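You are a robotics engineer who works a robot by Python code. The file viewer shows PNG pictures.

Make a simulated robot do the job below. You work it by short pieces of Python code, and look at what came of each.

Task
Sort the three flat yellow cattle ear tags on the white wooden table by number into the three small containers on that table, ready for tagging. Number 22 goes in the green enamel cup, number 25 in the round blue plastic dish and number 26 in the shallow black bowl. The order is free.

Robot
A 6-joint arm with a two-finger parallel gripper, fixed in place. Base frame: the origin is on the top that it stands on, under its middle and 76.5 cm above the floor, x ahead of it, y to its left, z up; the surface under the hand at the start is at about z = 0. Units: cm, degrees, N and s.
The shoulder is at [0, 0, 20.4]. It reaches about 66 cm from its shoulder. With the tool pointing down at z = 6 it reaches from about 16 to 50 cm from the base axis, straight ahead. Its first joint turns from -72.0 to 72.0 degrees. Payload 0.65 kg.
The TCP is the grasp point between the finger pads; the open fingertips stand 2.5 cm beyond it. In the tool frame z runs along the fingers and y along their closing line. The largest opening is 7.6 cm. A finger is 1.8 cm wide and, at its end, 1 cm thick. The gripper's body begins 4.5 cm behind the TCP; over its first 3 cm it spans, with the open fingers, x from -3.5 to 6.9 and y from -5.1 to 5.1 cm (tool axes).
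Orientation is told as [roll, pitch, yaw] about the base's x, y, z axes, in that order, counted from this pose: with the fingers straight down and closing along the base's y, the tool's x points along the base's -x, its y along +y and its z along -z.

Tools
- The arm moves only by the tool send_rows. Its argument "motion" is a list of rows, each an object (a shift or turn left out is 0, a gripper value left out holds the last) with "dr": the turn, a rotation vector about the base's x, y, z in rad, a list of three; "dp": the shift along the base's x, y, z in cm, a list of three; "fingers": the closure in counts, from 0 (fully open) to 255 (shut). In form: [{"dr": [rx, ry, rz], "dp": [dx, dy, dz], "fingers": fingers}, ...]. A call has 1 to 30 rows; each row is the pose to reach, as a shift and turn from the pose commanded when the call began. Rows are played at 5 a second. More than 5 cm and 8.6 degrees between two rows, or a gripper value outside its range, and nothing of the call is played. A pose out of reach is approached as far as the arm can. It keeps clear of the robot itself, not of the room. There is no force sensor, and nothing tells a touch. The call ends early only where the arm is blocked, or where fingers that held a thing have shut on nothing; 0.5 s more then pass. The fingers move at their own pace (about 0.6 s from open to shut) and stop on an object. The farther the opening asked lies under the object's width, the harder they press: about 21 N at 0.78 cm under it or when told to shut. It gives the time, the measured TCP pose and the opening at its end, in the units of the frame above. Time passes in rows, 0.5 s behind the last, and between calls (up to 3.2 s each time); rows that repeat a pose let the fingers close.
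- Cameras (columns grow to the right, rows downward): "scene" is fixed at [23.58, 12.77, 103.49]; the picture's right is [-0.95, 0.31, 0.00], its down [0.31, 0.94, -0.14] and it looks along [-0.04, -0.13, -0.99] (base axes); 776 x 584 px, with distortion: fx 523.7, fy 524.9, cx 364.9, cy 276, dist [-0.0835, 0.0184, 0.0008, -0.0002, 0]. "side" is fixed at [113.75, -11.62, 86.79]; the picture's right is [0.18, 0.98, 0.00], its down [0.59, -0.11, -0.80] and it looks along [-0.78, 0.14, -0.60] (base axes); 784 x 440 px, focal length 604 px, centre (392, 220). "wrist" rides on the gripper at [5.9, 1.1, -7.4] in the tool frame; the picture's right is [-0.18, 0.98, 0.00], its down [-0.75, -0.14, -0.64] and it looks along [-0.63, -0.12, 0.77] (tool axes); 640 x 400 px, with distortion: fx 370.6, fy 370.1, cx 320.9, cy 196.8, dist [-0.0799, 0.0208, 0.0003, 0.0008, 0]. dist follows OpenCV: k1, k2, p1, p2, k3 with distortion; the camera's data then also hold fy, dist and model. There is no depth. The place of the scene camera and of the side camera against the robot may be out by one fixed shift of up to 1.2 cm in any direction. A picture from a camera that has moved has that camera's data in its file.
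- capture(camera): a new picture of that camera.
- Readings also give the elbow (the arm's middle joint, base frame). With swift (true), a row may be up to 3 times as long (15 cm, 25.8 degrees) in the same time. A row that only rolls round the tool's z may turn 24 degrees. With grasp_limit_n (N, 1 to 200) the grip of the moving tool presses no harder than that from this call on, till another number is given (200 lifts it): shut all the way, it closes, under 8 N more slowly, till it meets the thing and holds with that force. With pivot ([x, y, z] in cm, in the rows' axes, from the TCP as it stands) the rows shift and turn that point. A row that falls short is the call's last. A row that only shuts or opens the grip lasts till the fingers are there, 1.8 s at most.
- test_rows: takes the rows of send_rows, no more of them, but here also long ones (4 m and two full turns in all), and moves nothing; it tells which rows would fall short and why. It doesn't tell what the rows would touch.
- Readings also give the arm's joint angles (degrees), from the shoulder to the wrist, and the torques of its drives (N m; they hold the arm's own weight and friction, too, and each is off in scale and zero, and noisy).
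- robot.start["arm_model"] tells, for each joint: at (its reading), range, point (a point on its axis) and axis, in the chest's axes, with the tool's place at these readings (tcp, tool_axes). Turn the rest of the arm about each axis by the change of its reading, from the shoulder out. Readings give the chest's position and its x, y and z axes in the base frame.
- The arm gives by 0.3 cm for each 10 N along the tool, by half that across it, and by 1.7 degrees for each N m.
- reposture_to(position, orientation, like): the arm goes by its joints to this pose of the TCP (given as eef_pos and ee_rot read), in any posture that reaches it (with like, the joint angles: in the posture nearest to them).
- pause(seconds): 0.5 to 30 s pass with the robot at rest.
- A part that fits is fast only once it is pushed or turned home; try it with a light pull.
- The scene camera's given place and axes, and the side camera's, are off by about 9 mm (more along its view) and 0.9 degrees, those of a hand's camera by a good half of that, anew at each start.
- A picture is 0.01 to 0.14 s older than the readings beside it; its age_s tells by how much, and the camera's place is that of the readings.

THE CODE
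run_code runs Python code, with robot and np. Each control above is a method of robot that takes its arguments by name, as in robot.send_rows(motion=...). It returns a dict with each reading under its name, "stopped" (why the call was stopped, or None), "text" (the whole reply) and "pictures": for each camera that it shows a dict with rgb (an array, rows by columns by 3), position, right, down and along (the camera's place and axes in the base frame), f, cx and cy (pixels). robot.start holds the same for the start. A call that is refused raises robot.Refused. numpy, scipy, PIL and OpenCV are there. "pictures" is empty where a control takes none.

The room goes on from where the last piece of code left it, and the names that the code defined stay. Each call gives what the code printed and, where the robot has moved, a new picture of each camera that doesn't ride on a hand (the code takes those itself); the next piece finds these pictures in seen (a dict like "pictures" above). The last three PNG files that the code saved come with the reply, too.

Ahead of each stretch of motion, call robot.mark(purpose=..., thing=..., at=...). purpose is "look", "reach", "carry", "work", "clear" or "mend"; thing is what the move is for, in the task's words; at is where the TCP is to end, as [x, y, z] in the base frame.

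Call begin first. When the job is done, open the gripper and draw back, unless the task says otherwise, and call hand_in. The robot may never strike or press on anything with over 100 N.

Request:
begin()

```text
The code runs in /workdir/runs/start0.
time_s: 0.0
eef_pos: [26.0, 10.54, 31.78]
ee_rot: [0.1, 0.1, -0.1]
grip_width: 7.63
joint angles: [-22.0, -0.7, 0.0, 66.4, 0.0, 90.0, 22.0]
joint torques: [-0.59, -4.14, 0.19, -4.09, 0.0, -0.04, 0.01]
elbow: [-0.3, -0.03, 40.47]
chest position: [-0.09, -0.04, 20.33]
chest axes: [[1.0, 0.0, 0.0], [0.0, 1.0, 0.0], [0.0, 0.0, 1.0]]
at 0 s; pictures: scene, side
```

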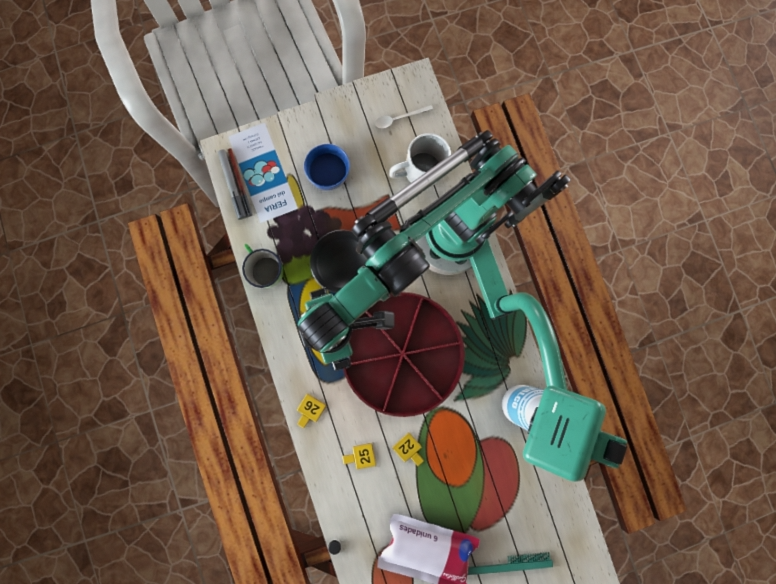

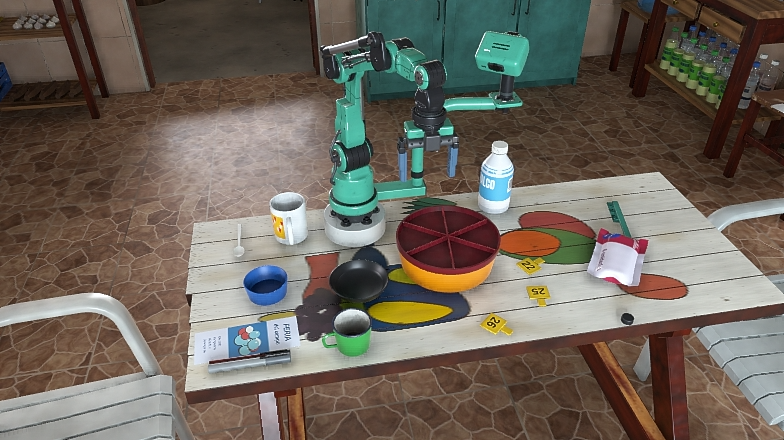

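```python
from PIL import Image
import cv2
s=robot.start
print(s.keys())
print(s['arm_model'])
print(s['text'])
for k,p in s['pictures'].items():
    print(k,{a:b for a,b in p.items() if a!='rgb'})
sc=s['pictures']['scene']; sd=s['pictures']['side']
def crop(p,box,z,name):
    im=Image.fromarray(p['rgb'] if isinstance(p,dict) else p).crop(box)
    im=im.resize((int(im.width*z),int(im.height*z)),Image.BICUBIC); im.save(name)
crop(sc,(270,370,450,500),6,'a.png')
crop(sd,(440,230,600,360),6,'b.png')
w=robot.capture(camera='wrist')
print(w['text'])
wp=w['pictures']['wrist'];print({a:b for a,b in wp.items() if a!='rgb'})
crop(wp,(0,0,640,400),2,'c.png')
```

```text
dict_keys(['stopped', 'text', 'time_s', 'eef_pos', 'ee_rot', 'grip_width', 'joint angles', 'joint torques', 'elbow', 'chest position', 'chest axes', 'pictures', 'arm_model'])
{'at': [-22.04, -0.68, 0.0, 66.39, 0.01, 89.96, 22.04], 'range': [[-69.0, 69.0], [-52.0, 84.0], [0.0, 0.0], [28.0, 167.0], [-164.0, 164.0], [-115.0, 115.0], [-172.0, 172.0]], 'point': [[0.0, 0.0, -10.4], [0.0, 0.0, 0.0], [-0.07, -0.03, 6.0], [-0.22, -0.09, 20.0], [16.77, 6.79, 28.01], [26.04, 10.54, 28.01], [26.04, 10.54, 22.11]], 'axis': [[0.0, 0.0, -1.0], [0.0, 0.0, 0.0], [0.0, 0.0, 0.0], [0.0, 0.0, 0.0], [0.9269, 0.3752, 0.0], [-0.3752, 0.9269, 0.0001], [0.0007, 0.0004, -1.0]], 'slides': [False, False, False, False, False, False, False], 'tcp': [26.05, 10.55, 11.41], 'tool_axes': [[-1.0, -0.0001, -0.0007], [0.0, 1.0, 0.0004], [0.0007, 0.0004, -1.0]]}
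time_s: 0.0
eef_pos: [26.0, 10.54, 31.78]
ee_rot: [0.1, 0.1, -0.1]
grip_width: 7.63
joint angles: [-22.0, -0.7, 0.0, 66.4, 0.0, 90.0, 22.0]
joint torques: [-0.59, -4.14, 0.19, -4.09, 0.0, -0.04, 0.01]
elbow: [-0.3, -0.03, 40.47]
chest position: [-0.09, -0.04, 20.33]
chest axes: [[1.0, 0.0, 0.0], [0.0, 1.0, 0.0], [0.0, 0.0, 1.0]]
scene {'position': array([ 23.58,  12.77, 103.49]), 'right': array([-0.9506,  0.3104,  0.    ]), 'down': array([ 0.3074,  0.9416, -0.1373]), 'along': array([-0.0426, -0.1305, -0.9905]), 'f': 523.7, 'cx': 364.9, 'cy': 276.0, 'fy': 524.9, 'dist': array([-0.0835,  0.0184,  0.0008, -0.0002,  0.    ]), 'model': 'radial', 'age_s': 0.055}
wrist {'position': array([20.2 , 11.48, 39.35]), 'right': array([1.832e-01, 9.830e-01, 6.000e-04]), 'down': array([ 0.7521, -0.1406,  0.6438]), 'along': array([ 0.633 , -0.1176, -0.7652]), 'f': 370.6, 'cx': 320.9, 'cy': 196.8, 'fy': 370.1, 'dist': array([-0.0799,  0.0208,  0.0003,  0.0008,  0.    ]), 'model': 'radial', 'age_s': 0.024}
side {'position': array([113.75, -11.62,  86.79]), 'right': array([0.1783, 0.984 , 0.    ]), 'down': array([ 0.5946, -0.1078, -0.7968]), 'along': array([-0.784 ,  0.1421, -0.6043]), 'f': 604.4, 'cx': 392.0, 'cy': 220.0, 'age_s': 0.055}
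taken
{'position': array([20.2 , 11.48, 39.35]), 'right': array([1.832e-01, 9.830e-01, 6.000e-04]), 'down': array([ 0.7521, -0.1406,  0.6438]), 'along': array([ 0.633 , -0.1176, -0.7652]), 'f': 370.6, 'cx': 320.9, 'cy': 196.8, 'fy': 370.1, 'dist': array([-0.0799,  0.0208,  0.0003,  0.0008,  0.    ]), 'model': 'radial', 'age_s': 0.024}
at 0 s; pictures: a.png, b.png, c.png
```

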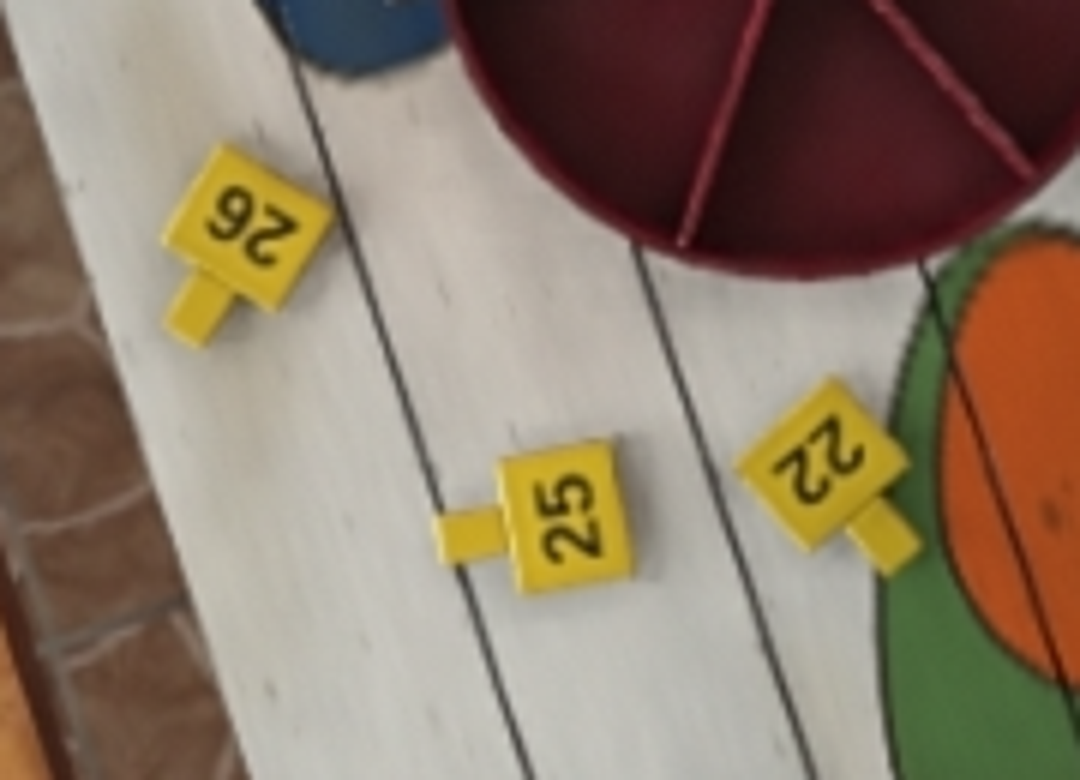

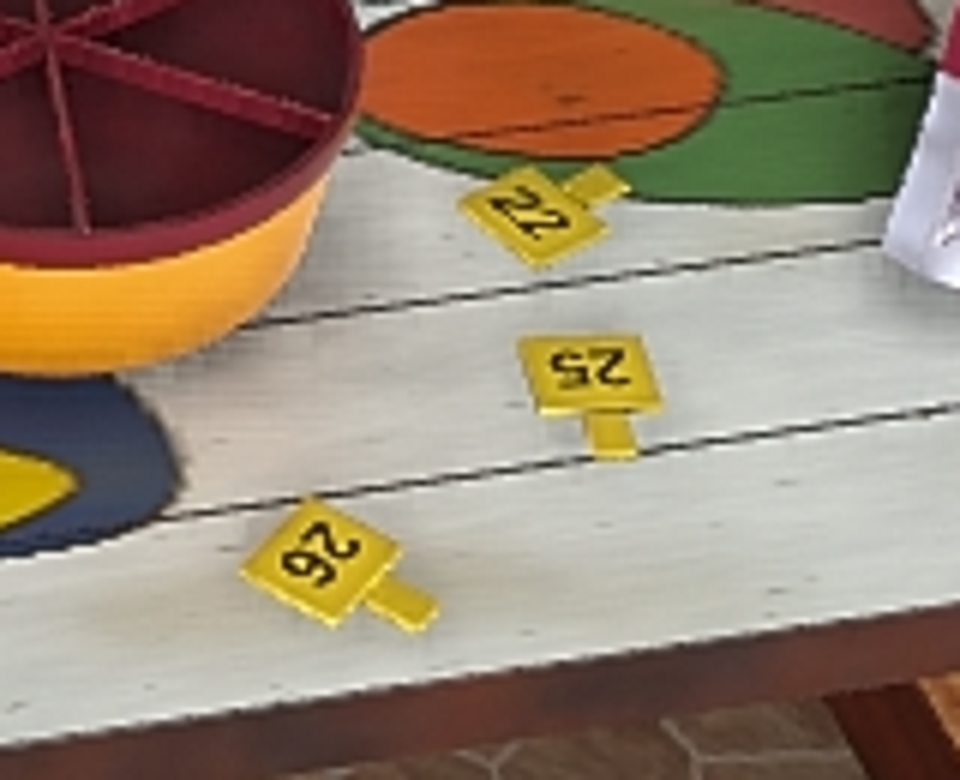

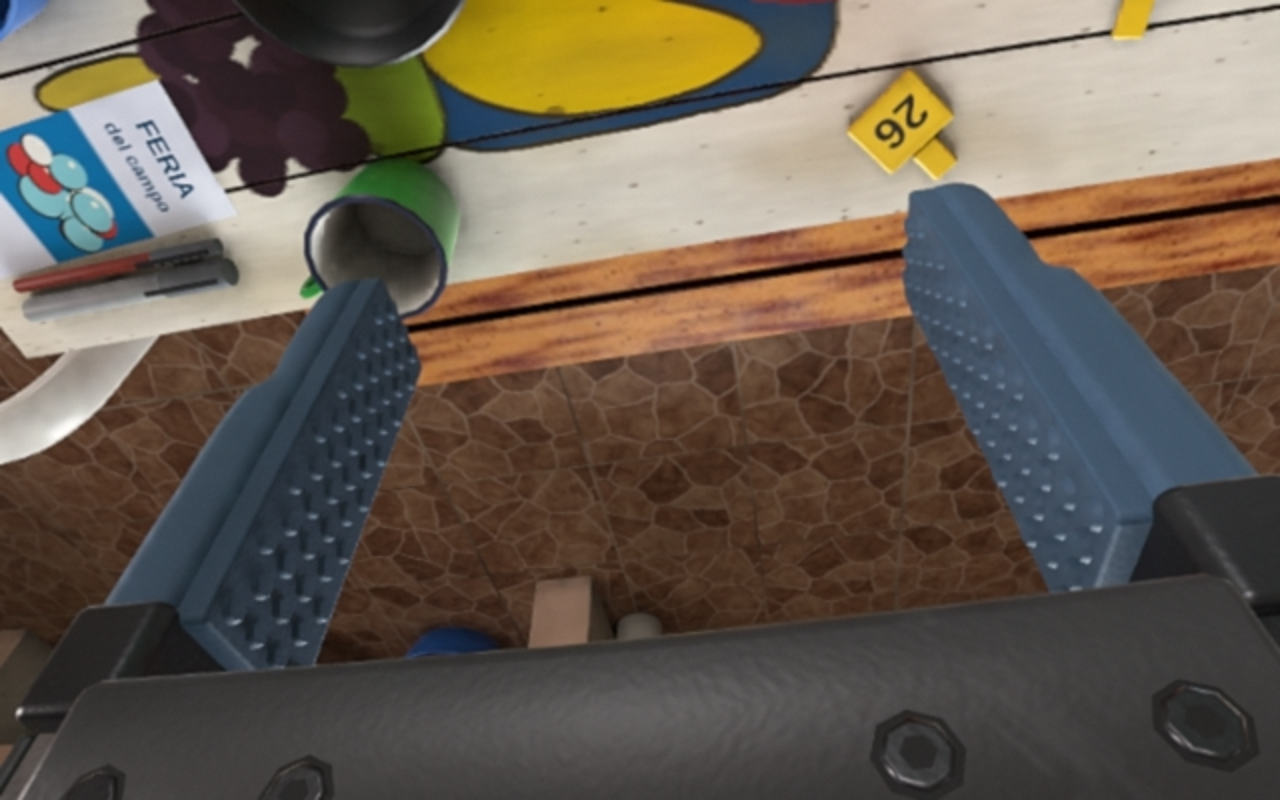

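```python
def K(p): return np.array([[p['f'],0,p['cx']],[0,p.get('fy',p['f']),p['cy']],[0,0,1]])
def D(p): return np.array(p.get('dist',np.zeros(5)),float)
def Rm(p): return np.array([p['right'],p['down'],p['along']]).T
def ray(p,uv):
    n=cv2.undistortPoints(np.array([[uv]],float),K(p),D(p))[0,0]
    d=Rm(p)@np.array([n[0],n[1],1]); return d/np.linalg.norm(d)
def onz(p,uv,z=0):
    d=ray(p,uv); o=np.array(p['position']); return o+d*(z-o[2])/d[2]
def proj(p,X):
    X=np.atleast_2d(np.array(X,float)); c=(X-p['position'])@Rm(p)
    return cv2.projectPoints(c,np.zeros(3),np.zeros(3),K(p),D(p))[0][:,0]
def tri(obs):
    A=np.zeros((3,3));b=np.zeros(3)
    for p,uv in obs:
        d=ray(p,uv);M=np.eye(3)-np.outer(d,d);A+=M;b+=M@p['position']
    X=np.linalg.solve(A,b)
    return X,[np.linalg.norm(np.cross(X-p['position'],ray(p,uv))) for p,uv in obs]
np.set_printoptions(precision=2,suppress=True)
f=lambda x,y:(270+(x+.5)/6-.5,370+(y+.5)/6-.5)
g=lambda x,y:(440+(x+.5)/6-.5,230+(y+.5)/6-.5)
h=lambda x,y:((x+.5)/2-.5,(y+.5)/2-.5)
T={26:[((223,142),(241,572),(849,129)),((337,208),(311,497),(908,68)),((275,311),(403,551),(954,116)),((162,242),(335,626),(891,173)),((203,349),(438,608),(957,160)),((163,325),(416,631),(936,179))],
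25:[((498,459),(537,412),None),((614,438),(518,339),None),((634,574),(642,334),None),((521,595),(663,406),None),((434,517),(593,460),(1112,37)),((442,566),(637,457),(1143,36))],
22:[((736,467),(538,267),None),((833,376),(457,206),None),((910,461),(525,166),None),((812,551),(608,228),None),((922,545),(601,164),None),((888,577),(630,186),None)]}
for k,v in T.items():
    print(k)
    for a,b,c in v:
        print(onz(sc,f(*a),.3),onz(sd,g(*b),.3),onz(wp,h(*c),.3) if c else None,tri([(sc,f(*a)),(sd,g(*b))]))
crop(sc,(220,120,400,310),5,'a.png')
crop(sd,(230,240,410,370),6,'b.png')
crop(sd,(300,10,560,310),4,'c.png')
```

```text
26
[36.96 17.43  0.3 ] [37.48 19.39  0.3 ] [36.27 19.76  0.3 ] (array([37.27, 18.4 ,  0.32]), [np.float64(1.0067787923324254), np.float64(1.0067787923324256)])
[34.09 20.56  0.3 ] [34.69 22.62  0.3 ] [33.54 22.83  0.3 ] (array([34.42, 21.59,  0.25]), [np.float64(1.0664082781480637), np.float64(1.0664082781480695)])
[36.97 23.05  0.3 ] [37.53 24.81  0.3 ] [36.48 25.35  0.3 ] (array([37.27, 23.94,  0.2 ]), [np.float64(0.9128251407132304), np.float64(0.9128251407132342)])
[39.79 19.86  0.3 ] [40.22 21.64  0.3 ] [39.2  22.05  0.3 ] (array([40.07, 20.73,  0.34]), [np.float64(0.910267703324007), np.float64(0.9102677033240073)])
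[39.54 23.49  0.3 ] [40.08 25.1   0.3 ] [39.04 25.69  0.3 ] (array([39.83, 24.3 ,  0.18]), [np.float64(0.8418536882582872), np.float64(0.8418536882582901)])
[40.54 22.37  0.3 ] [40.88 24.09  0.3 ] [39.99 24.58  0.3 ] (array([40.8 , 23.19,  0.4 ]), [np.float64(0.8636167590830736), np.float64(0.8636167590830713)])
25
[31.59 29.68  0.3 ] [32.26 31.33  0.3 ] None (array([31.89, 30.57,  0.03]), [np.float64(0.8733455334895411), np.float64(0.8733455334895499)])
[27.85 30.21  0.3 ] [28.75 31.95  0.3 ] None (array([28.17, 31.21, -0.16]), [np.float64(0.9545569525136284), np.float64(0.9545569525136244)])
[28.57 34.45  0.3 ] [29.28 36.26  0.3 ] None (array([28.89, 35.43,  0.  ]), [np.float64(0.9481508728228463), np.float64(0.9481508728228515)])
[32.2  33.95  0.3 ] [32.74 35.62  0.3 ] None (array([32.49, 34.82,  0.13]), [np.float64(0.8566858621975344), np.float64(0.8566858621975426)])
[34.09 30.78  0.3 ] [34.73 32.36  0.3 ] [33.61 33.15  0.3 ] (array([34.39, 31.63,  0.04]), [np.float64(0.8351704923929189), np.float64(0.8351704923929136)])
[34.32 32.31  0.3 ] [34.86 33.85  0.3 ] [33.81 34.75  0.3 ] (array([34.6 , 33.12,  0.11]), [np.float64(0.7971102533872384), np.float64(0.7971102533872574)])
22
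[24.43 32.29  0.3 ] [25.38 33.94  0.3 ] None (array([24.72, 33.28, -0.24]), [np.float64(0.9176043580369749), np.float64(0.9176043580369622)])
[20.58 30.56  0.3 ] [21.76 32.23  0.3 ] None (array([20.84, 31.62, -0.43]), [np.float64(0.9678741273272486), np.float64(0.9678741273272433)])
[19.08 33.86  0.3 ] [20.1  35.42  0.3 ] None (array([19.32, 34.85, -0.33]), [np.float64(0.8839268485357658), np.float64(0.8839268485357721)])
[22.95 35.55  0.3 ] [23.86 37.14  0.3 ] None (array([23.22, 36.52, -0.23]), [np.float64(0.8814951360364138), np.float64(0.8814951360364299)])
[19.55 36.48  0.3 ] [20.49 38.19  0.3 ] None (array([19.82, 37.52, -0.24]), [np.float64(0.941287134225572), np.float64(0.9412871342255669)])
[20.9  37.08  0.3 ] [21.84 38.77  0.3 ] None (array([21.17, 38.12, -0.25]), [np.float64(0.9294652810476957), np.float64(0.929465281047703)])
at 0 s; pictures: a.png, b.png, c.png
```

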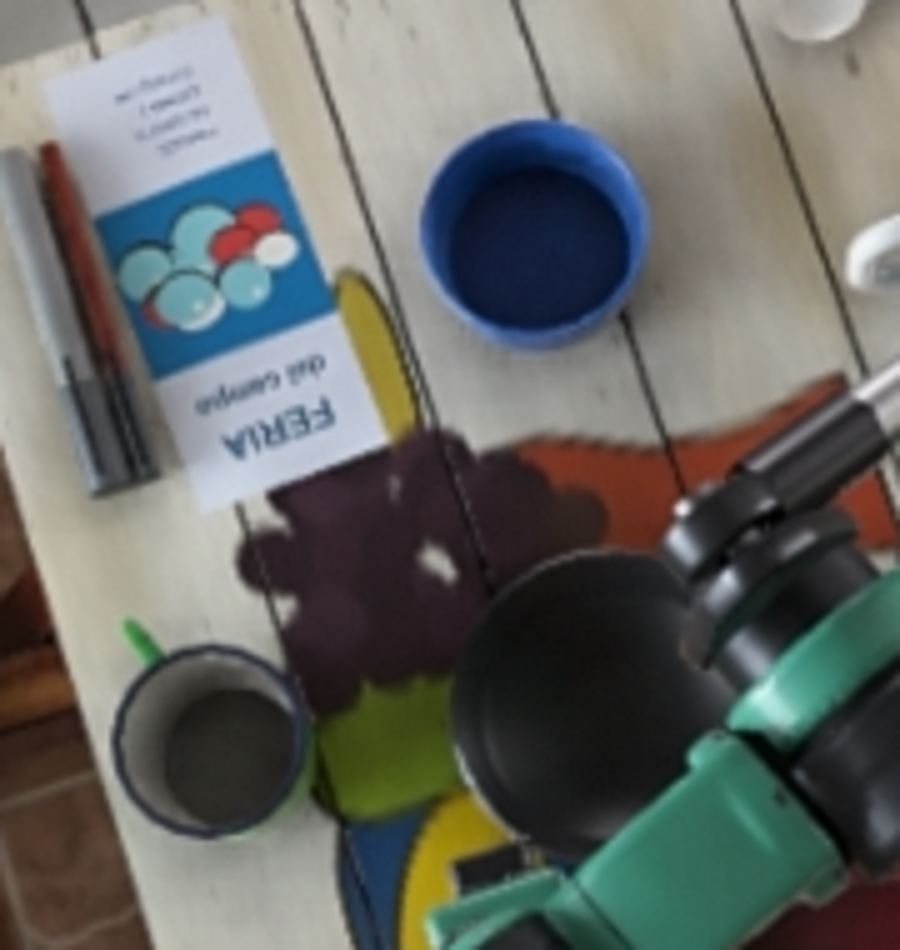

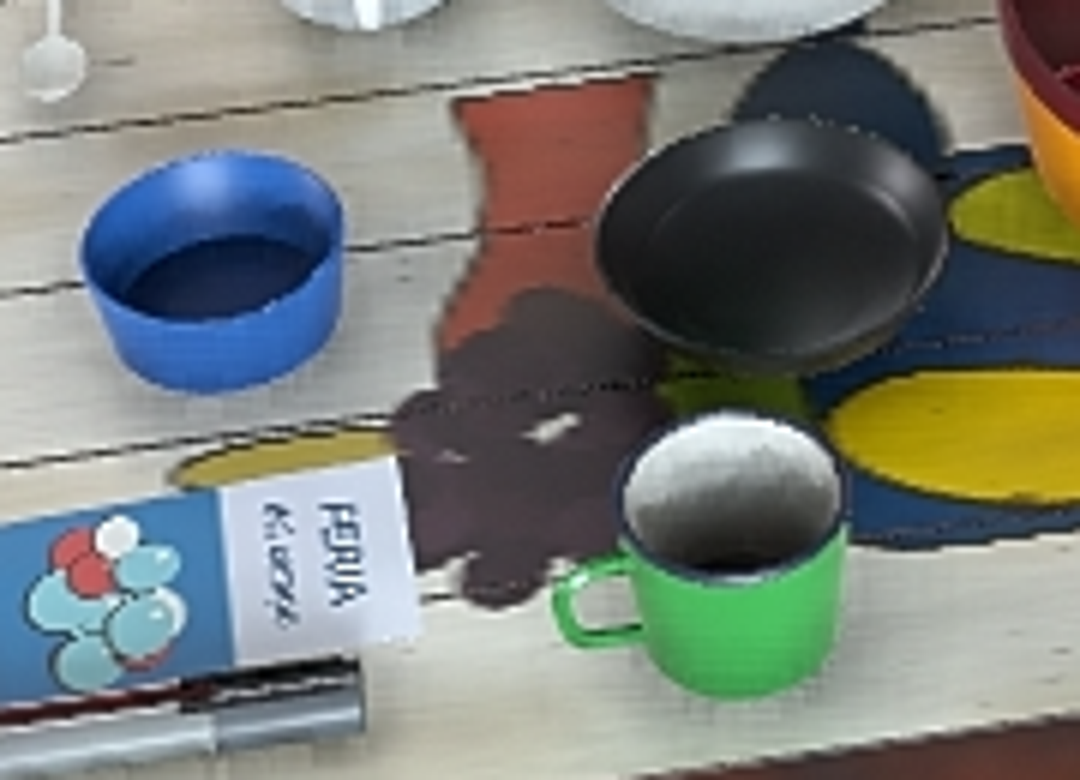

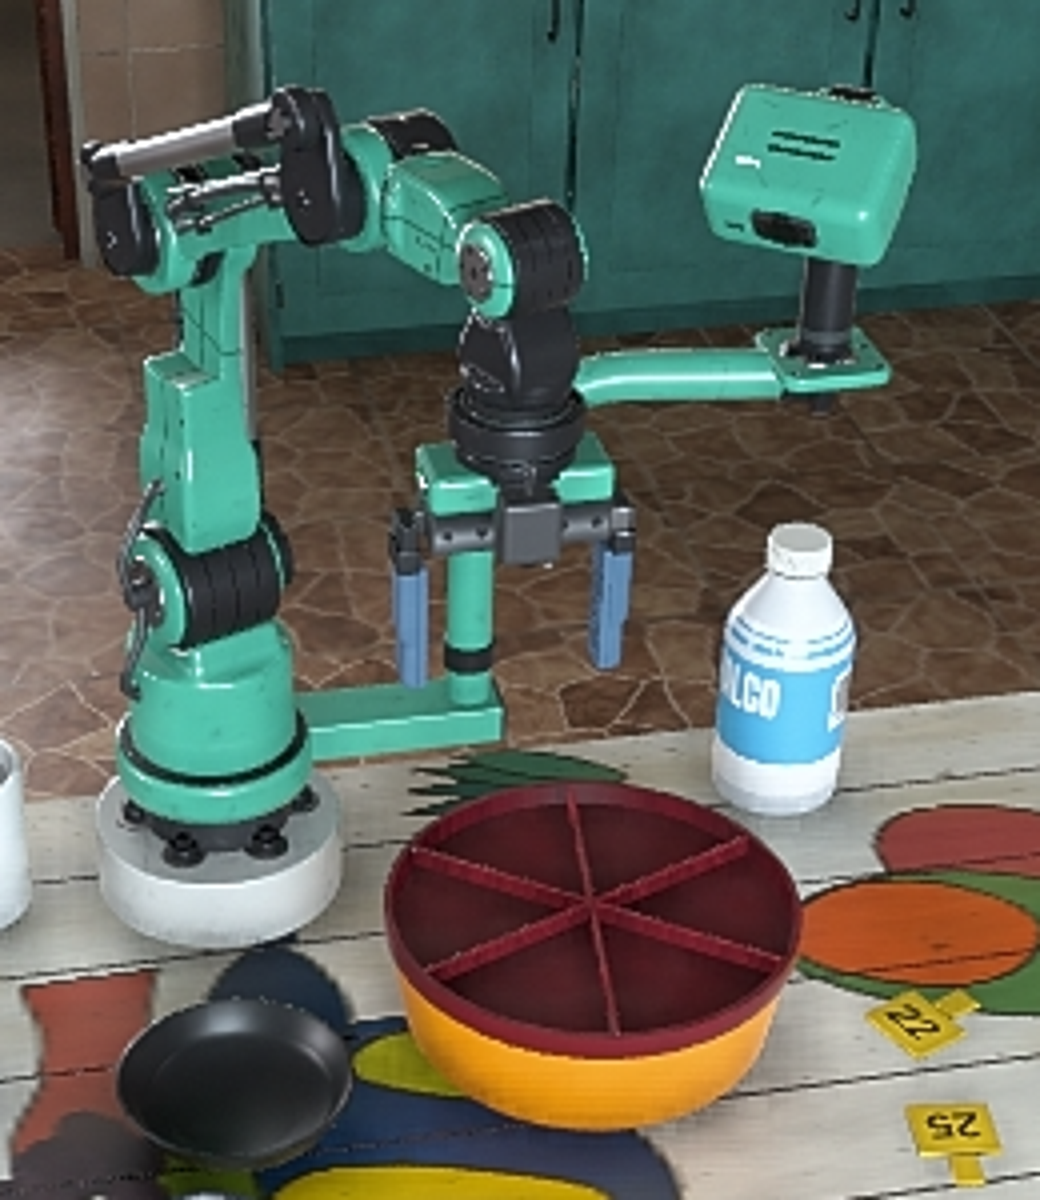

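```python
crop(sc,(236,238,292,294),16,'a.png')
crop(sd,(315,300,380,362),14,'b.png')
crop(wp,(140,70,250,180),8,'c.png')
```

```text
at 0 s; pictures: a.png, b.png, c.png
```

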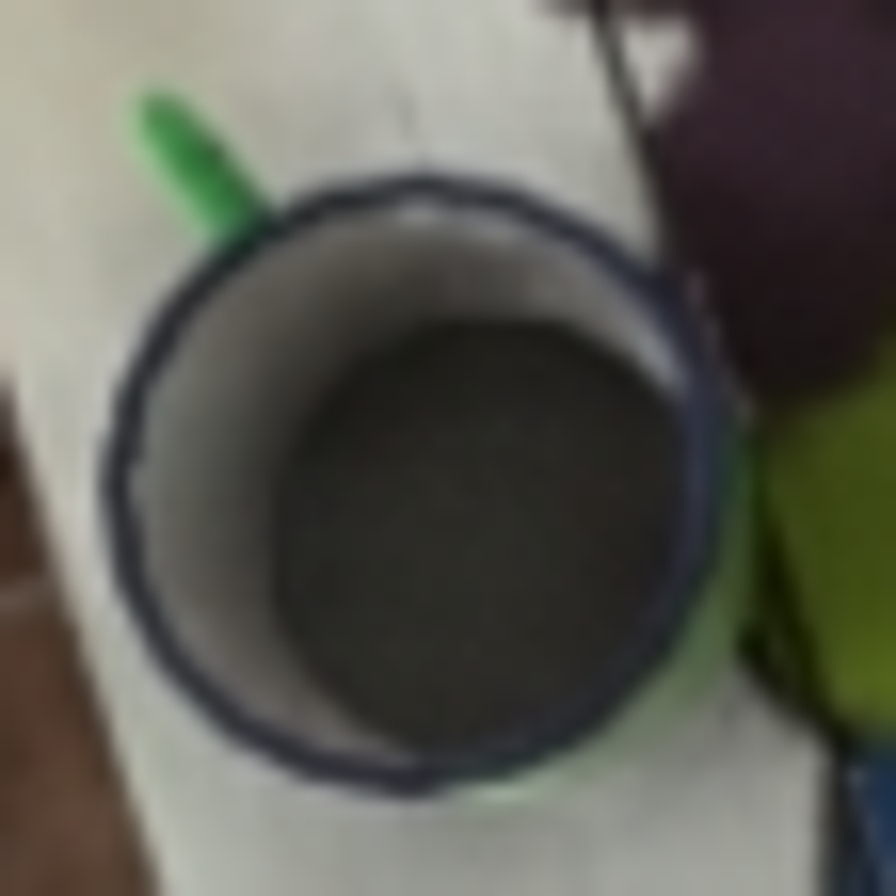

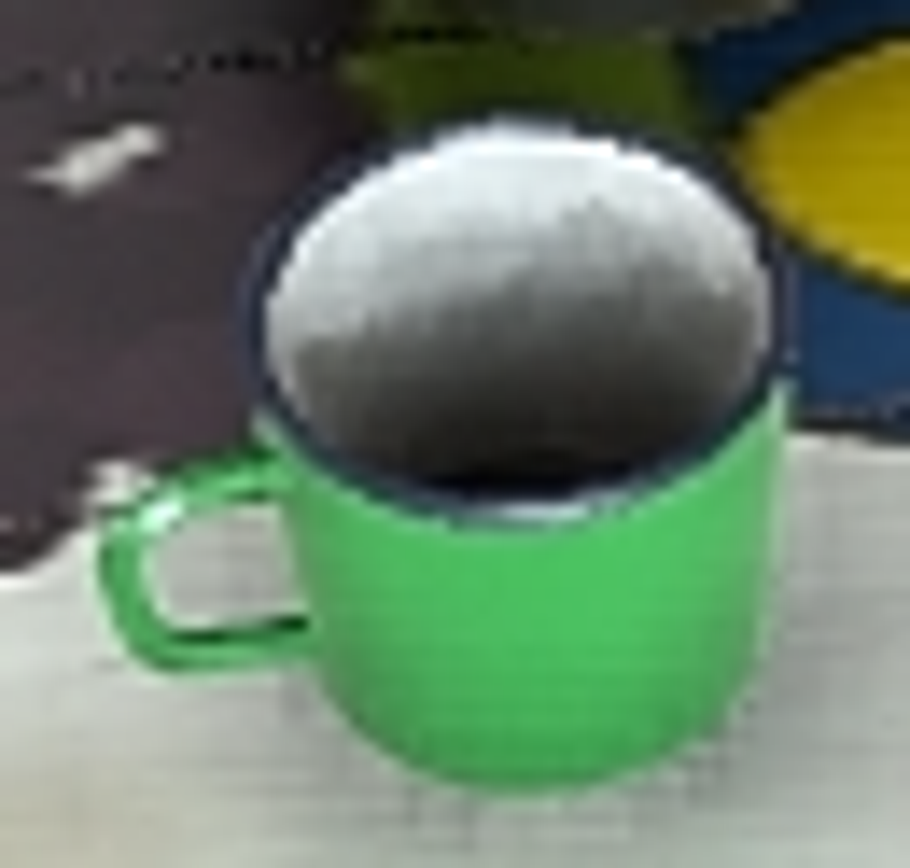

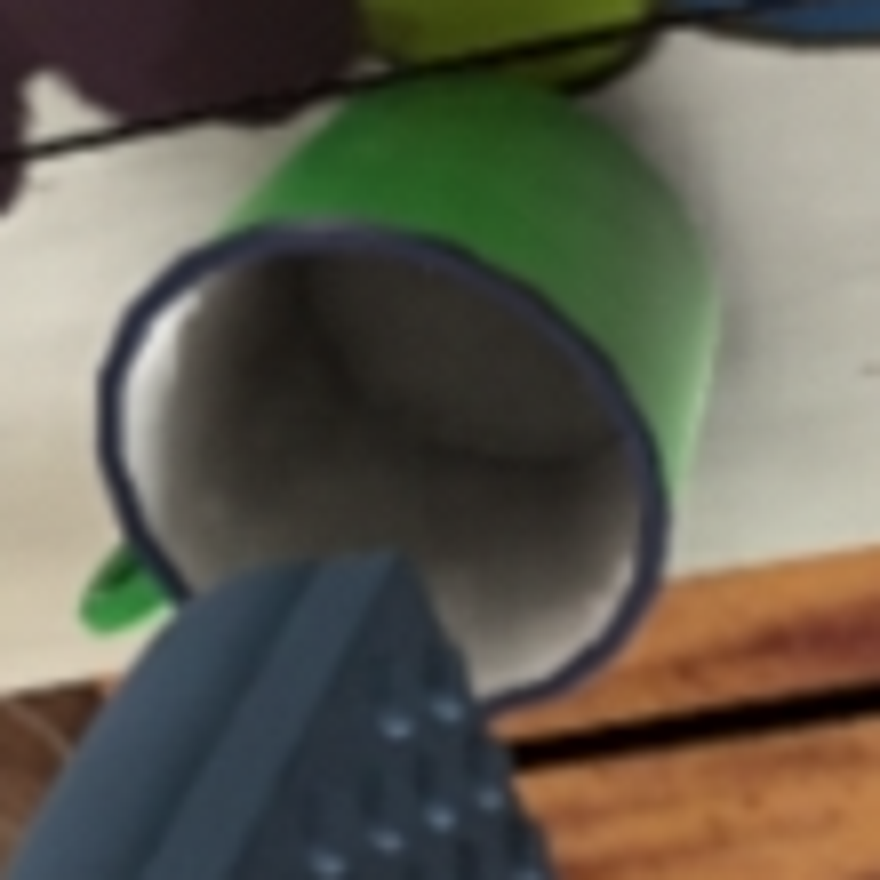

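```python
crop(sd,(385,120,475,195),12,'a.png')
crop(sd,(315,190,400,255),12,'b.png')
crop(sc,(280,270,480,430),5,'c.png')
for s_ in (-1,1):
  for dy in (3.8,4.8):
    for dx in (-.9,.9):
        print(s_,dy,dx,(proj(sd,[26+dx,10.54+s_*dy,31.78-2.5])[0]-[385,120]+.5)*12, proj(wp,[26+dx,10.54+s_*dy,31.78-2.5])[0]*2+.5)
```

```text
-1 3.8 -0.9 [243.38 604.23] [399.55 256.95]
-1 3.8 0.9 [267.51 669.79] [439.92 348.4 ]
-1 4.8 -0.9 [176.71 610.76] [340.66 267.87]
-1 4.8 0.9 [199.98 676.49] [385.42 357.16]
1 3.8 -0.9 [744.32 555.21] [900.34 171.58]
1 3.8 0.9 [774.84 619.45] [897.07 277.7 ]
1 4.8 -0.9 [809.49 548.83] [970.52 160.64]
1 4.8 0.9 [840.83 612.9 ] [960.74 268.24]
at 0 s; pictures: a.png, b.png, c.png
```

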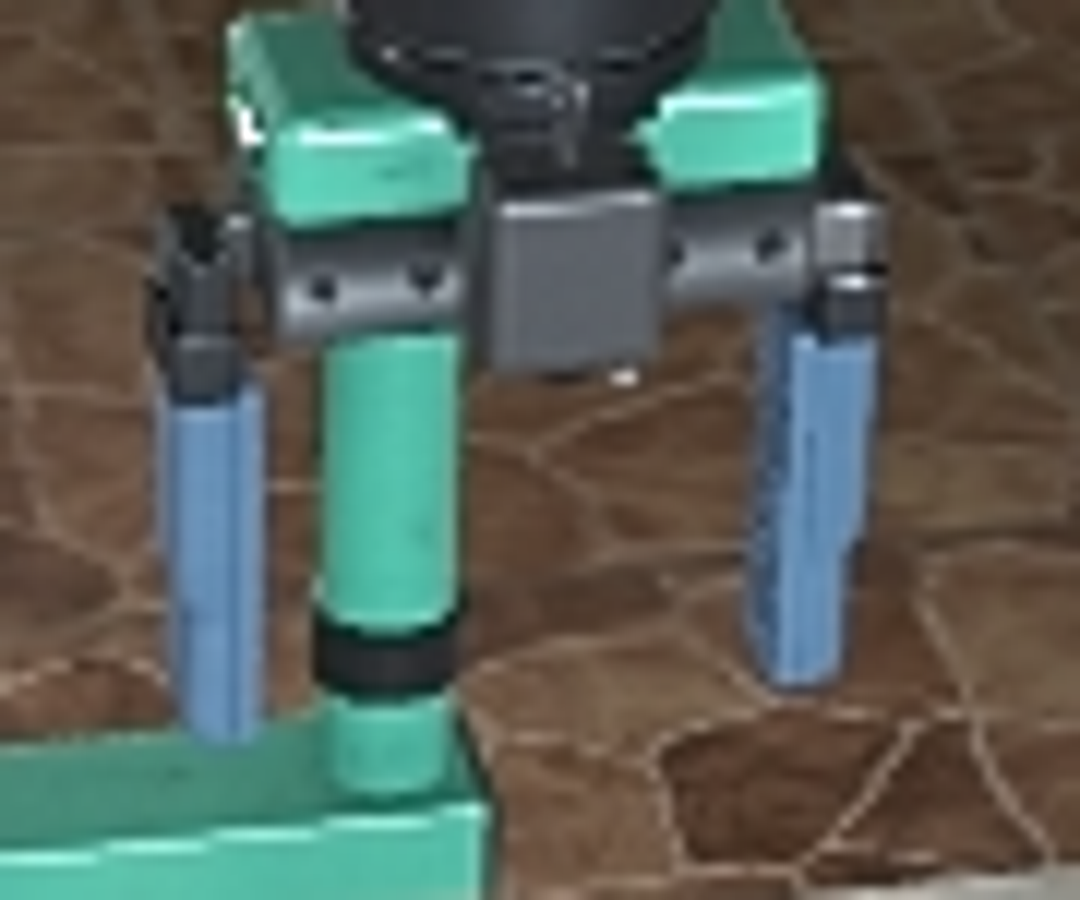

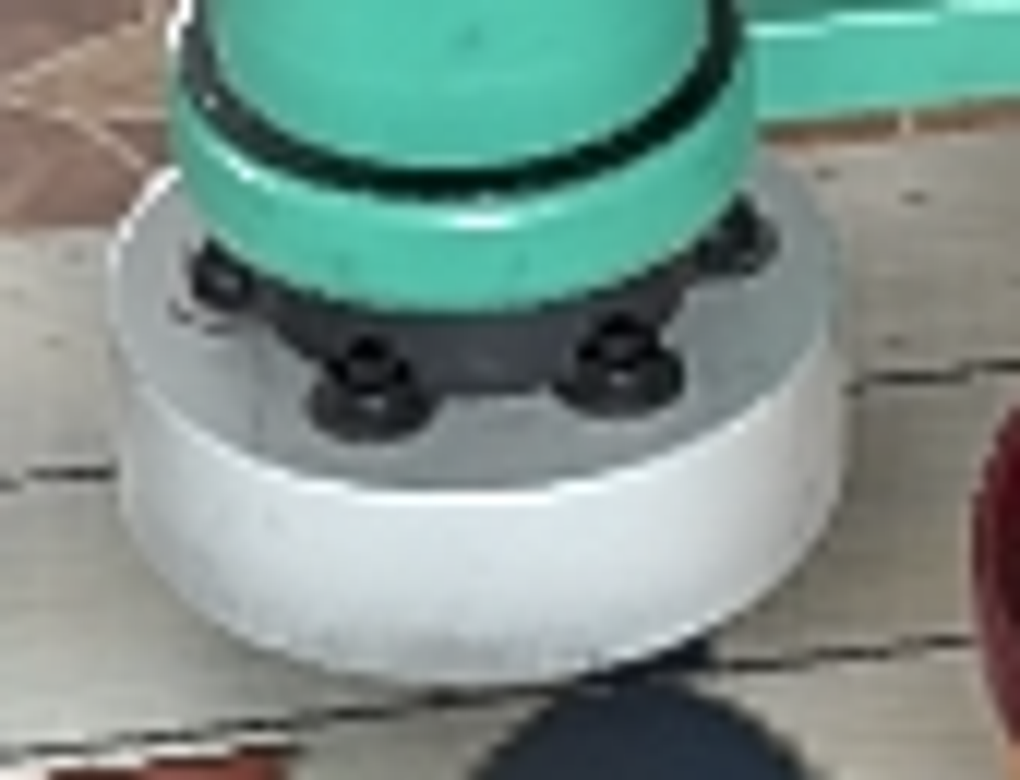

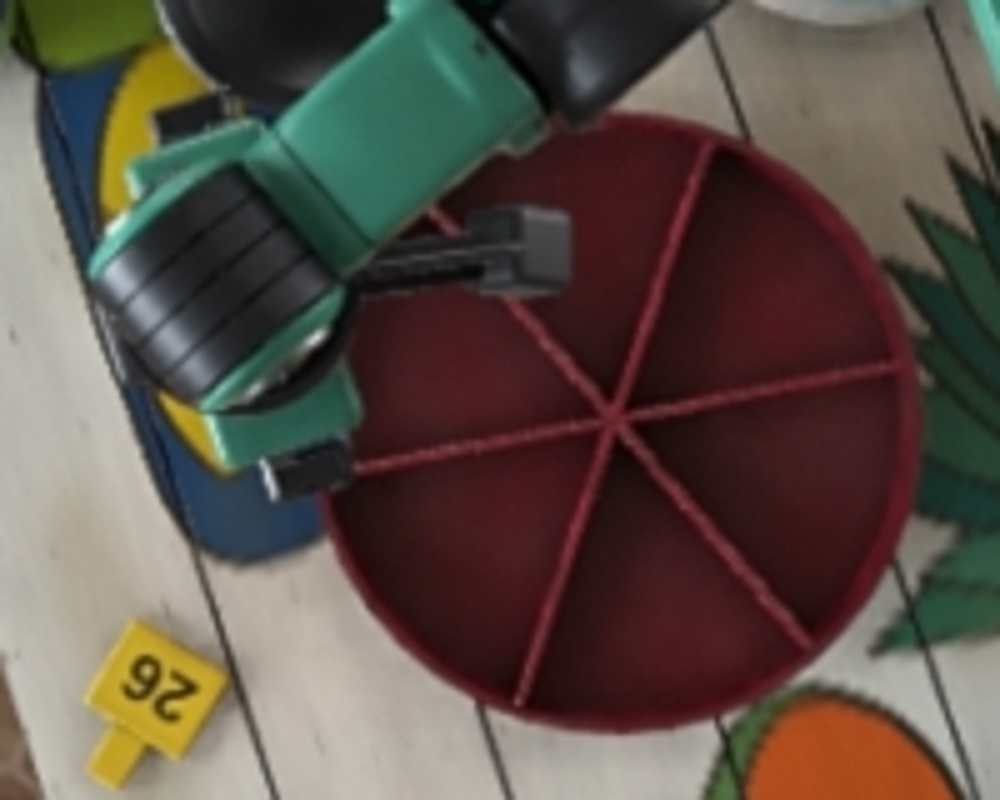

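```python
from scipy.optimize import least_squares
from scipy.spatial.transform import Rotation as Ro
def cr(x0,y0,z): return lambda x,y:(x0+(x+.5)/z-.5,y0+(y+.5)/z-.5)
def corr(p,c):
    R=Rm(p); q=dict(p); q['position']=np.array(p['position'])+R@c[:3]
    R2=R@Ro.from_rotvec(np.radians(c[3:])).as_matrix()
    q['right'],q['down'],q['along']=R2.T; return q
R0=np.diag([-1.,1,-1])
def toolR(rpy): return Ro.from_euler('xyz',rpy,degrees=True).as_matrix()@R0
PIC={'sc0':('sc',sc),'sd0':('sd',sd),'w0':('w',wp)}
PTS={}  # name: dict(z=None/0/'t', obs=[(pic,uv)])
for k,v in T.items():
    for i,(a,b,c) in enumerate(v):
        PTS[f'{k}_{i}']=dict(z='t',obs=[('sc0',f(*a)),('sd0',g(*b))]+([('w0',h(*c))] if c else []))
A=cr(220,120,5);B=cr(230,240,6)
PTS['fl1']=dict(z=0.05,obs=[('sc0',A(203,512)),('sd0',B(418,640)),('w0',h(237,215))])
PTS['fl2']=dict(z=0.05,obs=[('sc0',A(391,440)),('sd0',B(397,454)),('w0',h(158,79))])
PTS['spot']=dict(z=0,obs=[('sc0',A(437,562)),('sd0',B(555,428)),('w0',h(245,51))])
PTS['vase']=dict(z=0,obs=[('sc0',A(841,372)),('sd0',B(452,99))])
PTS['trayc']=dict(z=None,obs=[('sc0',cr(280,270,5)(613,420)),('sd0',cr(300,10,4)(590,902))])
KN=[('sd0',cr(385,120,12)(225,745),[26.9,10.54-4.3,29.28],1),('sd0',cr(385,120,12)(803,690),[26.9,10.54+4.3,29.28],1),
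    ('w0',h(380,279),[25.1,10.54-3.81,29.28],5),('w0',h(911,192),[25.1,10.54+3.81,29.28],5)]
def L(pic,fn,l): return [(pic,fn(*a)) for a in l]
CIR={'cup':dict(x0=[37,-6,6.5,3.5],obs=L('sc0',cr(236,238,16),[(420,190),(118,490),(400,778),(708,470),(200,285),(620,255),(200,695),(620,690)])+L('sd0',cr(315,300,14),[(520,118),(250,325),(530,512),(783,300),(330,185),(700,160),(340,465),(700,455)])+L('w0',cr(140,70,8),[(320,235),(108,420),(165,580),(540,700),(655,520),(560,320),(175,280),(440,255),(620,635)])),
'dish':dict(x0=[20,-22,4,4.5],obs=L('sc0',A,[(535,119),(421,232),(535,349),(650,232)])+L('sd0',B,[(220,151),(80,252),(200,322),(345,222)])),
'bowl':dict(x0=[22,-3,3,6],obs=L('sc0',A,[(610,551),(452,715),(500,595),(490,815)])+L('sd0',B,[(775,120),(596,245),(775,358),(948,230)])+L('w0',h,[(360,66),(290,47),(425,47),(460,8),(245,8)])),
'tray':dict(x0=[17,16,9,11],obs=L('sc0',cr(280,270,5),[(620,114),(921,420),(620,733),(327,520),(420,665),(830,640),(835,205)])+L('sd0',cr(300,10,4),[(580,783),(386,900),(600,1042),(802,925)])),
'base':dict(x0=[0,0,0,7],fix=[0,0,0,None],obs=L('sd0',cr(315,190,12),[(125,520),(200,610),(330,668),(480,687),(620,660),(760,590),(838,490)])),
'baset':dict(x0=[0,0,4,7],fix=[0,0,None,None],obs=L('sd0',cr(315,190,12),[(108,290),(130,370),(220,450),(350,490),(500,495),(650,465),(780,385),(843,260),(810,185),(150,190)])),
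}
def BA(verbose=True):
    pn=list(PTS);cn=list(CIR)
    x0=[0]*18+[.3]+[0]*3
    for n in pn:
        ob=[(PIC[a][1],uv) for a,uv in PTS[n]['obs']]
        x0+=list(tri(ob)[0] if PTS[n]['z'] is None else onz(*ob[0]))
    for n in cn: x0+=CIR[n]['x0']
    def res(x):
        C={'sc':x[0:6],'sd':x[6:12],'w':x[12:18]};t=x[18];sh=x[19:22]
        P={}
        for k,(c,p) in PIC.items():
            P[k]=corr(p,C[c])
            if c!='w': P[k]['position']=P[k]['position']+sh
        sg=np.array([.5,.5,.8,.55,.55,.55])
        r=list(C['sc']/sg)+list(C['sd']/sg)+list(C['w']/sg/.6)+[(t-.35)/.2]+list(sh/.5)
        i=22
        for n in pn:
            X=x[i:i+3];i+=3;d=PTS[n]
            if d['z'] is not None: r.append((X[2]-(t if d['z']=='t' else d['z']))/.03)
            for a,uv in d['obs']: r+=list((proj(P[a],X)[0]-uv)/(1.2 if a[0]=='w' else .6))
        for a,uv,X,s_ in KN: r+=list((proj(P[a],X)[0]-uv)/s_)
        for n in cn:
            c=x[i:i+4];i+=4;d=CIR[n]
            for j,v in enumerate(d.get('fix',[])):
                if v is not None: r.append((c[j]-v)/.05)
            for a,uv in d['obs']:
                X=onz(P[a],uv,c[2]); r.append((np.linalg.norm(X[:2]-c[:2])-c[3])/(.08 if a[0]=='w' else .15))
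        return np.array(r)
    o=least_squares(res,np.array(x0,float),loss='soft_l1',diff_step=None,x_scale=1)
    x=o.x; cov=np.linalg.pinv(o.jac.T@o.jac); sdv=np.sqrt(np.diag(cov))
    out={};i=22
    for n in pn:
        out[n]=x[i:i+3]
        if verbose: print(n,x[i:i+3],sdv[i:i+3])
        i+=3
    for n in cn: out[n]=x[i:i+4];print(n,x[i:i+4],sdv[i:i+4]);i+=4
    print('cams',x[:6],x[6:12],x[12:18],'t',x[18],sdv[18],'sh',x[19:22],'rms',np.sqrt(np.mean(o.fun**2)),np.abs(o.fun).max())
    global CAL; CAL=x[:22].copy()
    return out
def cal(p,c):
    q=corr(p,{'sc':CAL[0:6],'sd':CAL[6:12],'w':CAL[12:18]}[c])
    if c!='w': q['position']=q['position']+CAL[19:22]
    return q
G=BA()
```

```text
26_0 [35.91 19.69  0.29] [0.2  0.15 0.15]
26_1 [33.15 22.79  0.29] [0.2  0.16 0.15]
26_2 [36.03 25.2   0.29] [0.21 0.16 0.15]
26_3 [38.74 21.99  0.29] [0.21 0.16 0.15]
26_4 [38.56 25.54  0.29] [0.22 0.16 0.15]
26_5 [39.49 24.46  0.29] [0.21 0.16 0.15]
25_0 [30.73 31.81  0.29] [0.22 0.18 0.15]
25_1 [27.09 32.42  0.29] [0.22 0.18 0.15]
25_2 [27.8  36.66  0.29] [0.23 0.2  0.15]
25_3 [31.35 36.07  0.3 ] [0.23 0.19 0.15]
25_4 [33.22 32.87  0.29] [0.21 0.17 0.15]
25_5 [33.41 34.4   0.29] [0.22 0.18 0.15]
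22_0 [23.69 34.49  0.29] [0.22 0.18 0.15]
22_1 [19.89 32.81  0.29] [0.22 0.17 0.15]
22_2 [18.38 36.07  0.29] [0.22 0.19 0.15]
22_3 [22.23 37.73  0.29] [0.23 0.19 0.15]
22_4 [18.86 38.73  0.29] [0.23 0.2  0.15]
22_5 [20.22 39.32  0.29] [0.23 0.2  0.15]
fl1 [ 34.54 -15.13   0.05] [0.21 0.17 0.03]
fl2 [ 26.49 -15.39   0.05] [0.19 0.16 0.03]
spot [ 26.23 -10.13   0.  ] [0.18 0.14 0.03]
vase [  8.49 -12.38   0.  ] [0.2  0.14 0.03]
trayc [16.63 17.91  7.83] [0.19 0.13 0.22]
cup [36.08 -5.14  6.16  3.48] [0.17 0.14 0.1  0.03]
dish [ 18.47 -20.72   3.62   4.46] [0.22 0.17 0.2  0.07]
bowl [21.62 -1.97  3.23  6.03] [0.16 0.11 0.13 0.07]
tray [16.53 18.    7.63 11.  ] [0.19 0.12 0.17 0.07]
base [ 0.   -0.01 -0.01  7.18] [0.05 0.05 0.05 0.12]
baset [0.   0.01 4.36 7.11] [0.05 0.05 0.15 0.07]
cams [ 0.27  0.11  1.34 -1.12  0.65  0.45] [ 0.   -0.25 -0.28  0.39 -0.04  0.31] [ 0.08 -0.33  0.38  0.16  0.02 -0.29] t 0.29274485232791597 0.14629728496579514 sh [-0.3   0.16 -0.04] rms 0.4362190156987813 2.3744919983351784
at 0 s; pictures: none, as the robot has not moved
```

```python
from scipy.interpolate import PchipInterpolator
from scipy.spatial.transform import Slerp
CP=np.array([26.03,10.54,31.8]); CR=Ro.identity(); CF=0.
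def cnt(wd): return float(np.clip(255*(1-wd/7.63),0,255))
def yaw(a,p=0): return Ro.from_euler('xyz',[0,p,a],degrees=True)
def plan(wps,vmax=4.2,wmax=7.8,acc=1.3,vend=0.35,start=None):
    # wps: list of (pos, Rotation, fingers); smooth path through them
    p0,r0,f0=start or (CP,CR,CF)
    P=np.array([p0]+[w[0] for w in wps],float); Rs=[r0]+[w[1] for w in wps]
    F=[f0]
    for w in wps: F.append(F[-1] if w[2] is None else w[2])
    ang=[np.degrees((Rs[i+1]*Rs[i].inv()).magnitude()) for i in range(len(wps))]
    u=np.r_[0,np.cumsum(np.maximum(np.linalg.norm(np.diff(P,axis=0),axis=1),np.array(ang)*vmax/wmax)+1e-6)]
    pi=PchipInterpolator(u,P); sl=Slerp(u,Ro.concatenate(Rs))
    uu=np.linspace(0,u[-1],600); pp=pi(uu); rr=sl(uu)
    ds=np.maximum(np.linalg.norm(np.diff(pp,axis=0),axis=1),np.degrees((rr[1:]*rr[:-1].inv()).magnitude())*vmax/wmax)+1e-9
    S=np.r_[0,np.cumsum(ds)]; sm=(S[1:]+S[:-1])/2
    v=np.minimum(vmax,np.minimum(np.sqrt(.3**2+2*acc*sm),np.sqrt(vend**2*.3+2*acc*.7*(S[-1]-sm))))
    t=np.r_[0,np.cumsum(ds/v)]; n=int(np.ceil(t[-1]))
    ur=np.clip(np.interp(np.arange(1,n+1)*t[-1]/n,t,uu),0,u[-1])
    return [(pi(x),sl(x),float(np.interp(x,u,F))) for x in ur]
def rows(ps): return [dict(dp=[float(a) for a in p-CP],dr=[float(a) for a in (r*CR.inv()).as_rotvec()],fingers=int(round(f_))) for p,r,f_ in ps]
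def play(ps,**kw):
    global CP,CR,CF,LAST
    r=robot.send_rows(motion=rows(ps),**kw); LAST=r
    CP,CR,CF=np.array(ps[-1][0]),ps[-1][1],ps[-1][2]
    print(len(ps),'rows; cmd',CP,CR.as_euler('xyz',degrees=True),'stopped',r['stopped']); print(r['text']); return r
def wrist(name,fn='c.png'):
    p=robot.capture(camera='wrist')['pictures']['wrist']; PIC[name]=('w',p); crop(p,(0,0,640,400),2,fn); return p
def tagpose(k,G):
    c=np.array([G[f'{k}_{i}'][:2] for i in range(6)]); pc=c[:4].mean(0); n=c[4:].mean(0)-pc
    a0=np.degrees(np.arctan2(n[1],n[0])); es=[]
    for i in range(4):
        e=c[(i+1)%4]-c[i]; a=np.degrees(np.arctan2(e[1],e[0])); es.append((a-a0+45)%90-45)
    return pc,a0+np.mean(es),a0,np.linalg.norm(n),[np.linalg.norm(c[(i+1)%4]-c[i]) for i in range(4)]
for k in (26,25,22): print(k,tagpose(k,G))
def hd(a): return np.array([np.cos(np.radians(a)),np.sin(np.radians(a))])
pc,a,*_=tagpose(26,G); gp=pc+.4*hd(a)
ps=plan([([*(gp-[.7,.8]),13],yaw(a-2),cnt(6)),([*gp,7],yaw(a),None)])
print(robot.test_rows(motion=rows(ps))['text'])
robot.mark(purpose='reach',thing='ear tag 26',at=[*map(float,gp),2.6])
play(ps); w1=wrist('w1')
print(proj(cal(w1,'w'),[G[f'26_{i}'] for i in range(6)])*2+.5)
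```

```text
26 (array([35.96, 22.42]), np.float64(40.228435539051034), np.float64(40.13679313891996), np.float64(4.011934128860022), [np.float64(4.151280421121279), np.float64(3.7469867502150587), np.float64(4.205761514466595), np.float64(3.644795665008707)])
25 (array([29.24, 34.24]), np.float64(-9.163793599527978), np.float64(-8.495562103015608), np.float64(4.115153573589021), [np.float64(3.693066372243543), np.float64(4.300516504495275), np.float64(3.6032464084208824), np.float64(4.305175581064329)])
22 (array([21.05, 35.27]), np.float64(114.09133855433302), np.float64(111.90121128004698), np.float64(4.044689189484065), [np.float64(4.158512936669967), np.float64(3.5931529273890535), np.float64(4.197953935387088), np.float64(3.5554537778107935)])
every row is in reach
11 rows; cmd [36.26 22.67  7.  ] [ 0.    0.   40.23] stopped None
time_s: 2.6
eef_pos: [36.36, 22.8, 7.02]
ee_rot: [0.2, 0.0, 40.2]
grip_width: 6.1
joint angles: [-31.9, 50.2, 0.0, 118.6, 0.2, 90.0, -8.3]
joint torques: [-0.27, -8.67, 0.17, -4.04, -0.02, -0.06, 0.01]
elbow: [13.33, 7.86, 32.98]
joints allow a turn about the tool's z of: [180.0, -160.0]
chest position: [-0.09, -0.04, 20.33]
chest axes: [[1.0, 0.0, 0.0], [0.0, 1.0, 0.0], [0.0, 0.0, 1.0]]
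[[509.57  74.66]
 [738.91  24.34]
 [756.93 217.77]
 [555.54 250.83]
 [703.55 315.14]
 [640.54 324.9 ]]
at 3 s; pictures: scene, side, c.png
```

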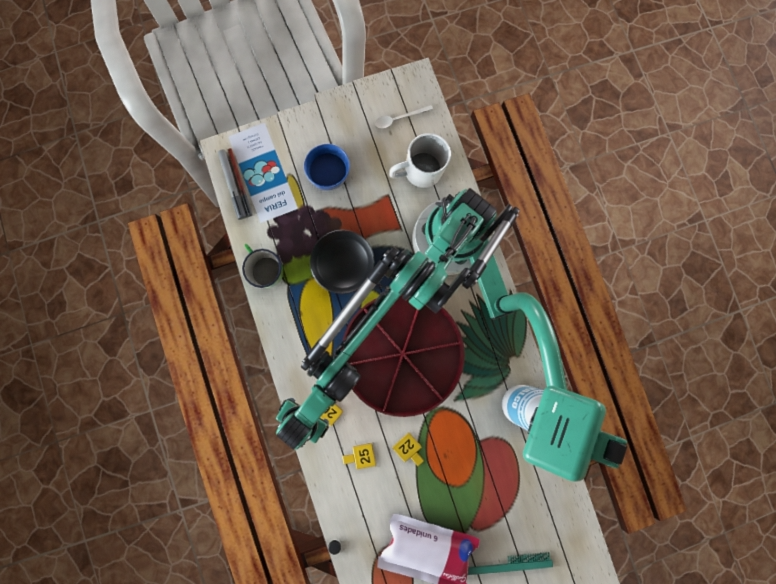

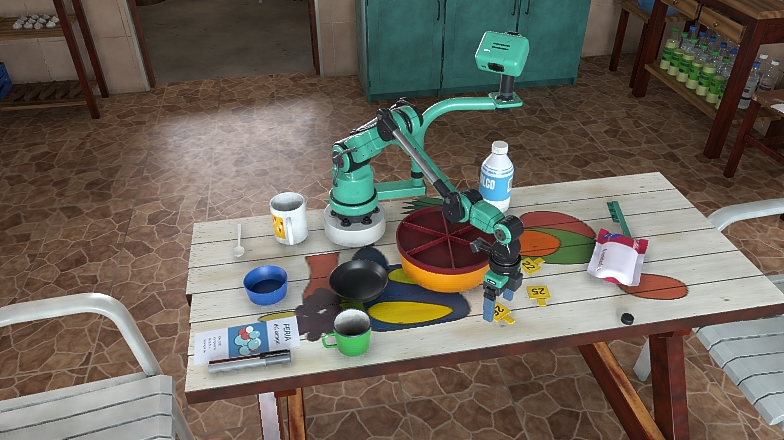

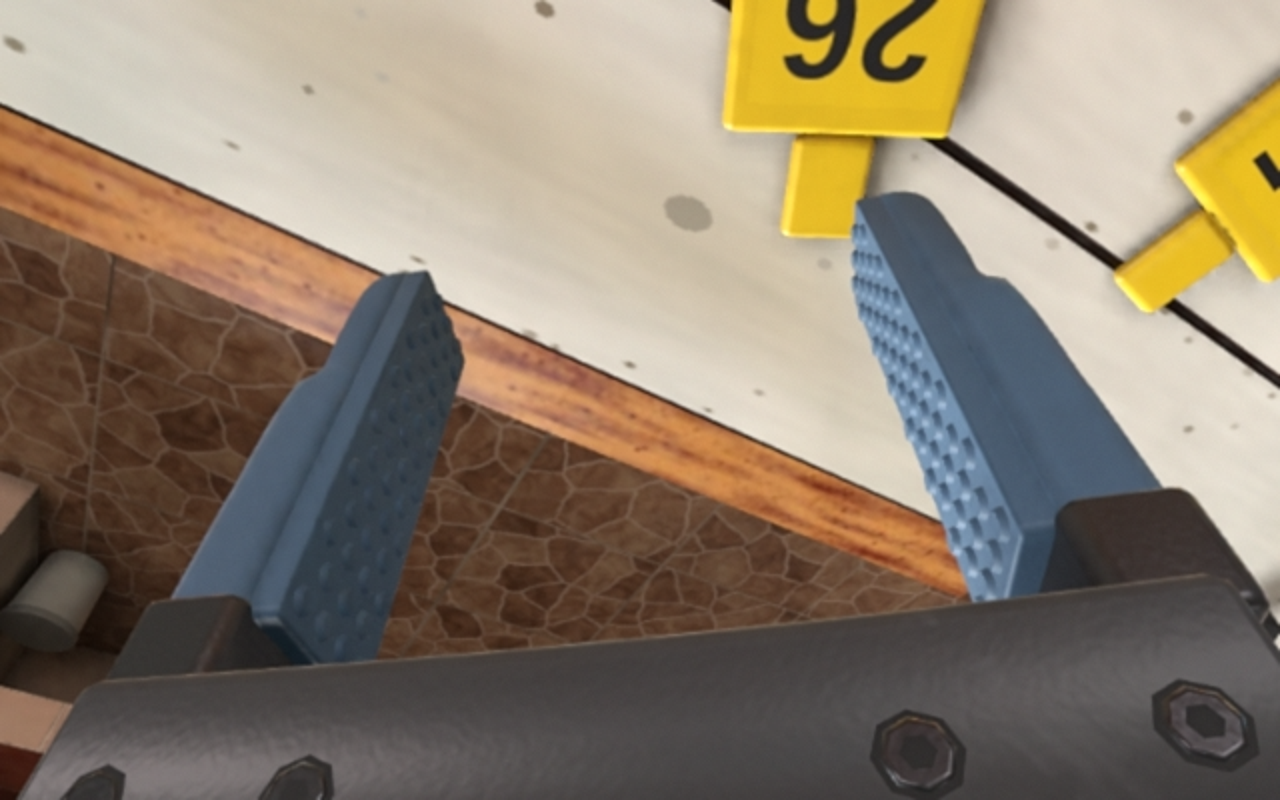

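```python
sc1=robot.capture(camera='scene')['pictures']['scene']; sd1=robot.capture(camera='side')['pictures']['side']
PIC['sc1']=('sc',sc1);PIC['sd1']=('sd',sd1)
crop(sc1,(260,370,440,500),6,'a.png'); crop(sd1,(440,230,600,360),6,'b.png')
w1b=wrist('w1b')
W=cal(w1,'w')
for uv in [(724,129),(948,137),(781,235),(853,238),(732,0),(985,0),(1175,163),(1262,282),(1113,273),(1146,313)]: print(uv,onz(W,h(*uv),.3))
for nm,a_,b_ in (('sc',sc,sc1),('sd',sd,sd1)):
    pass
```

```text
(724, 129) [34.83 23.6   0.3 ]
(948, 137) [32.78 27.37  0.3 ]
(781, 235) [36.09 25.85  0.3 ]
(853, 238) [35.39 27.19  0.3 ]
(732, 0) [32.88 22.47  0.3 ]
(985, 0) [30.64 26.2   0.3 ]
(1175, 163) [30.76 31.69  0.3 ]
(1262, 282) [31.45 35.92  0.3 ]
(1113, 273) [33.1 32.7  0.3]
(1146, 313) [33.39 34.28  0.3 ]
at 3 s; pictures: a.png, b.png, c.png
```

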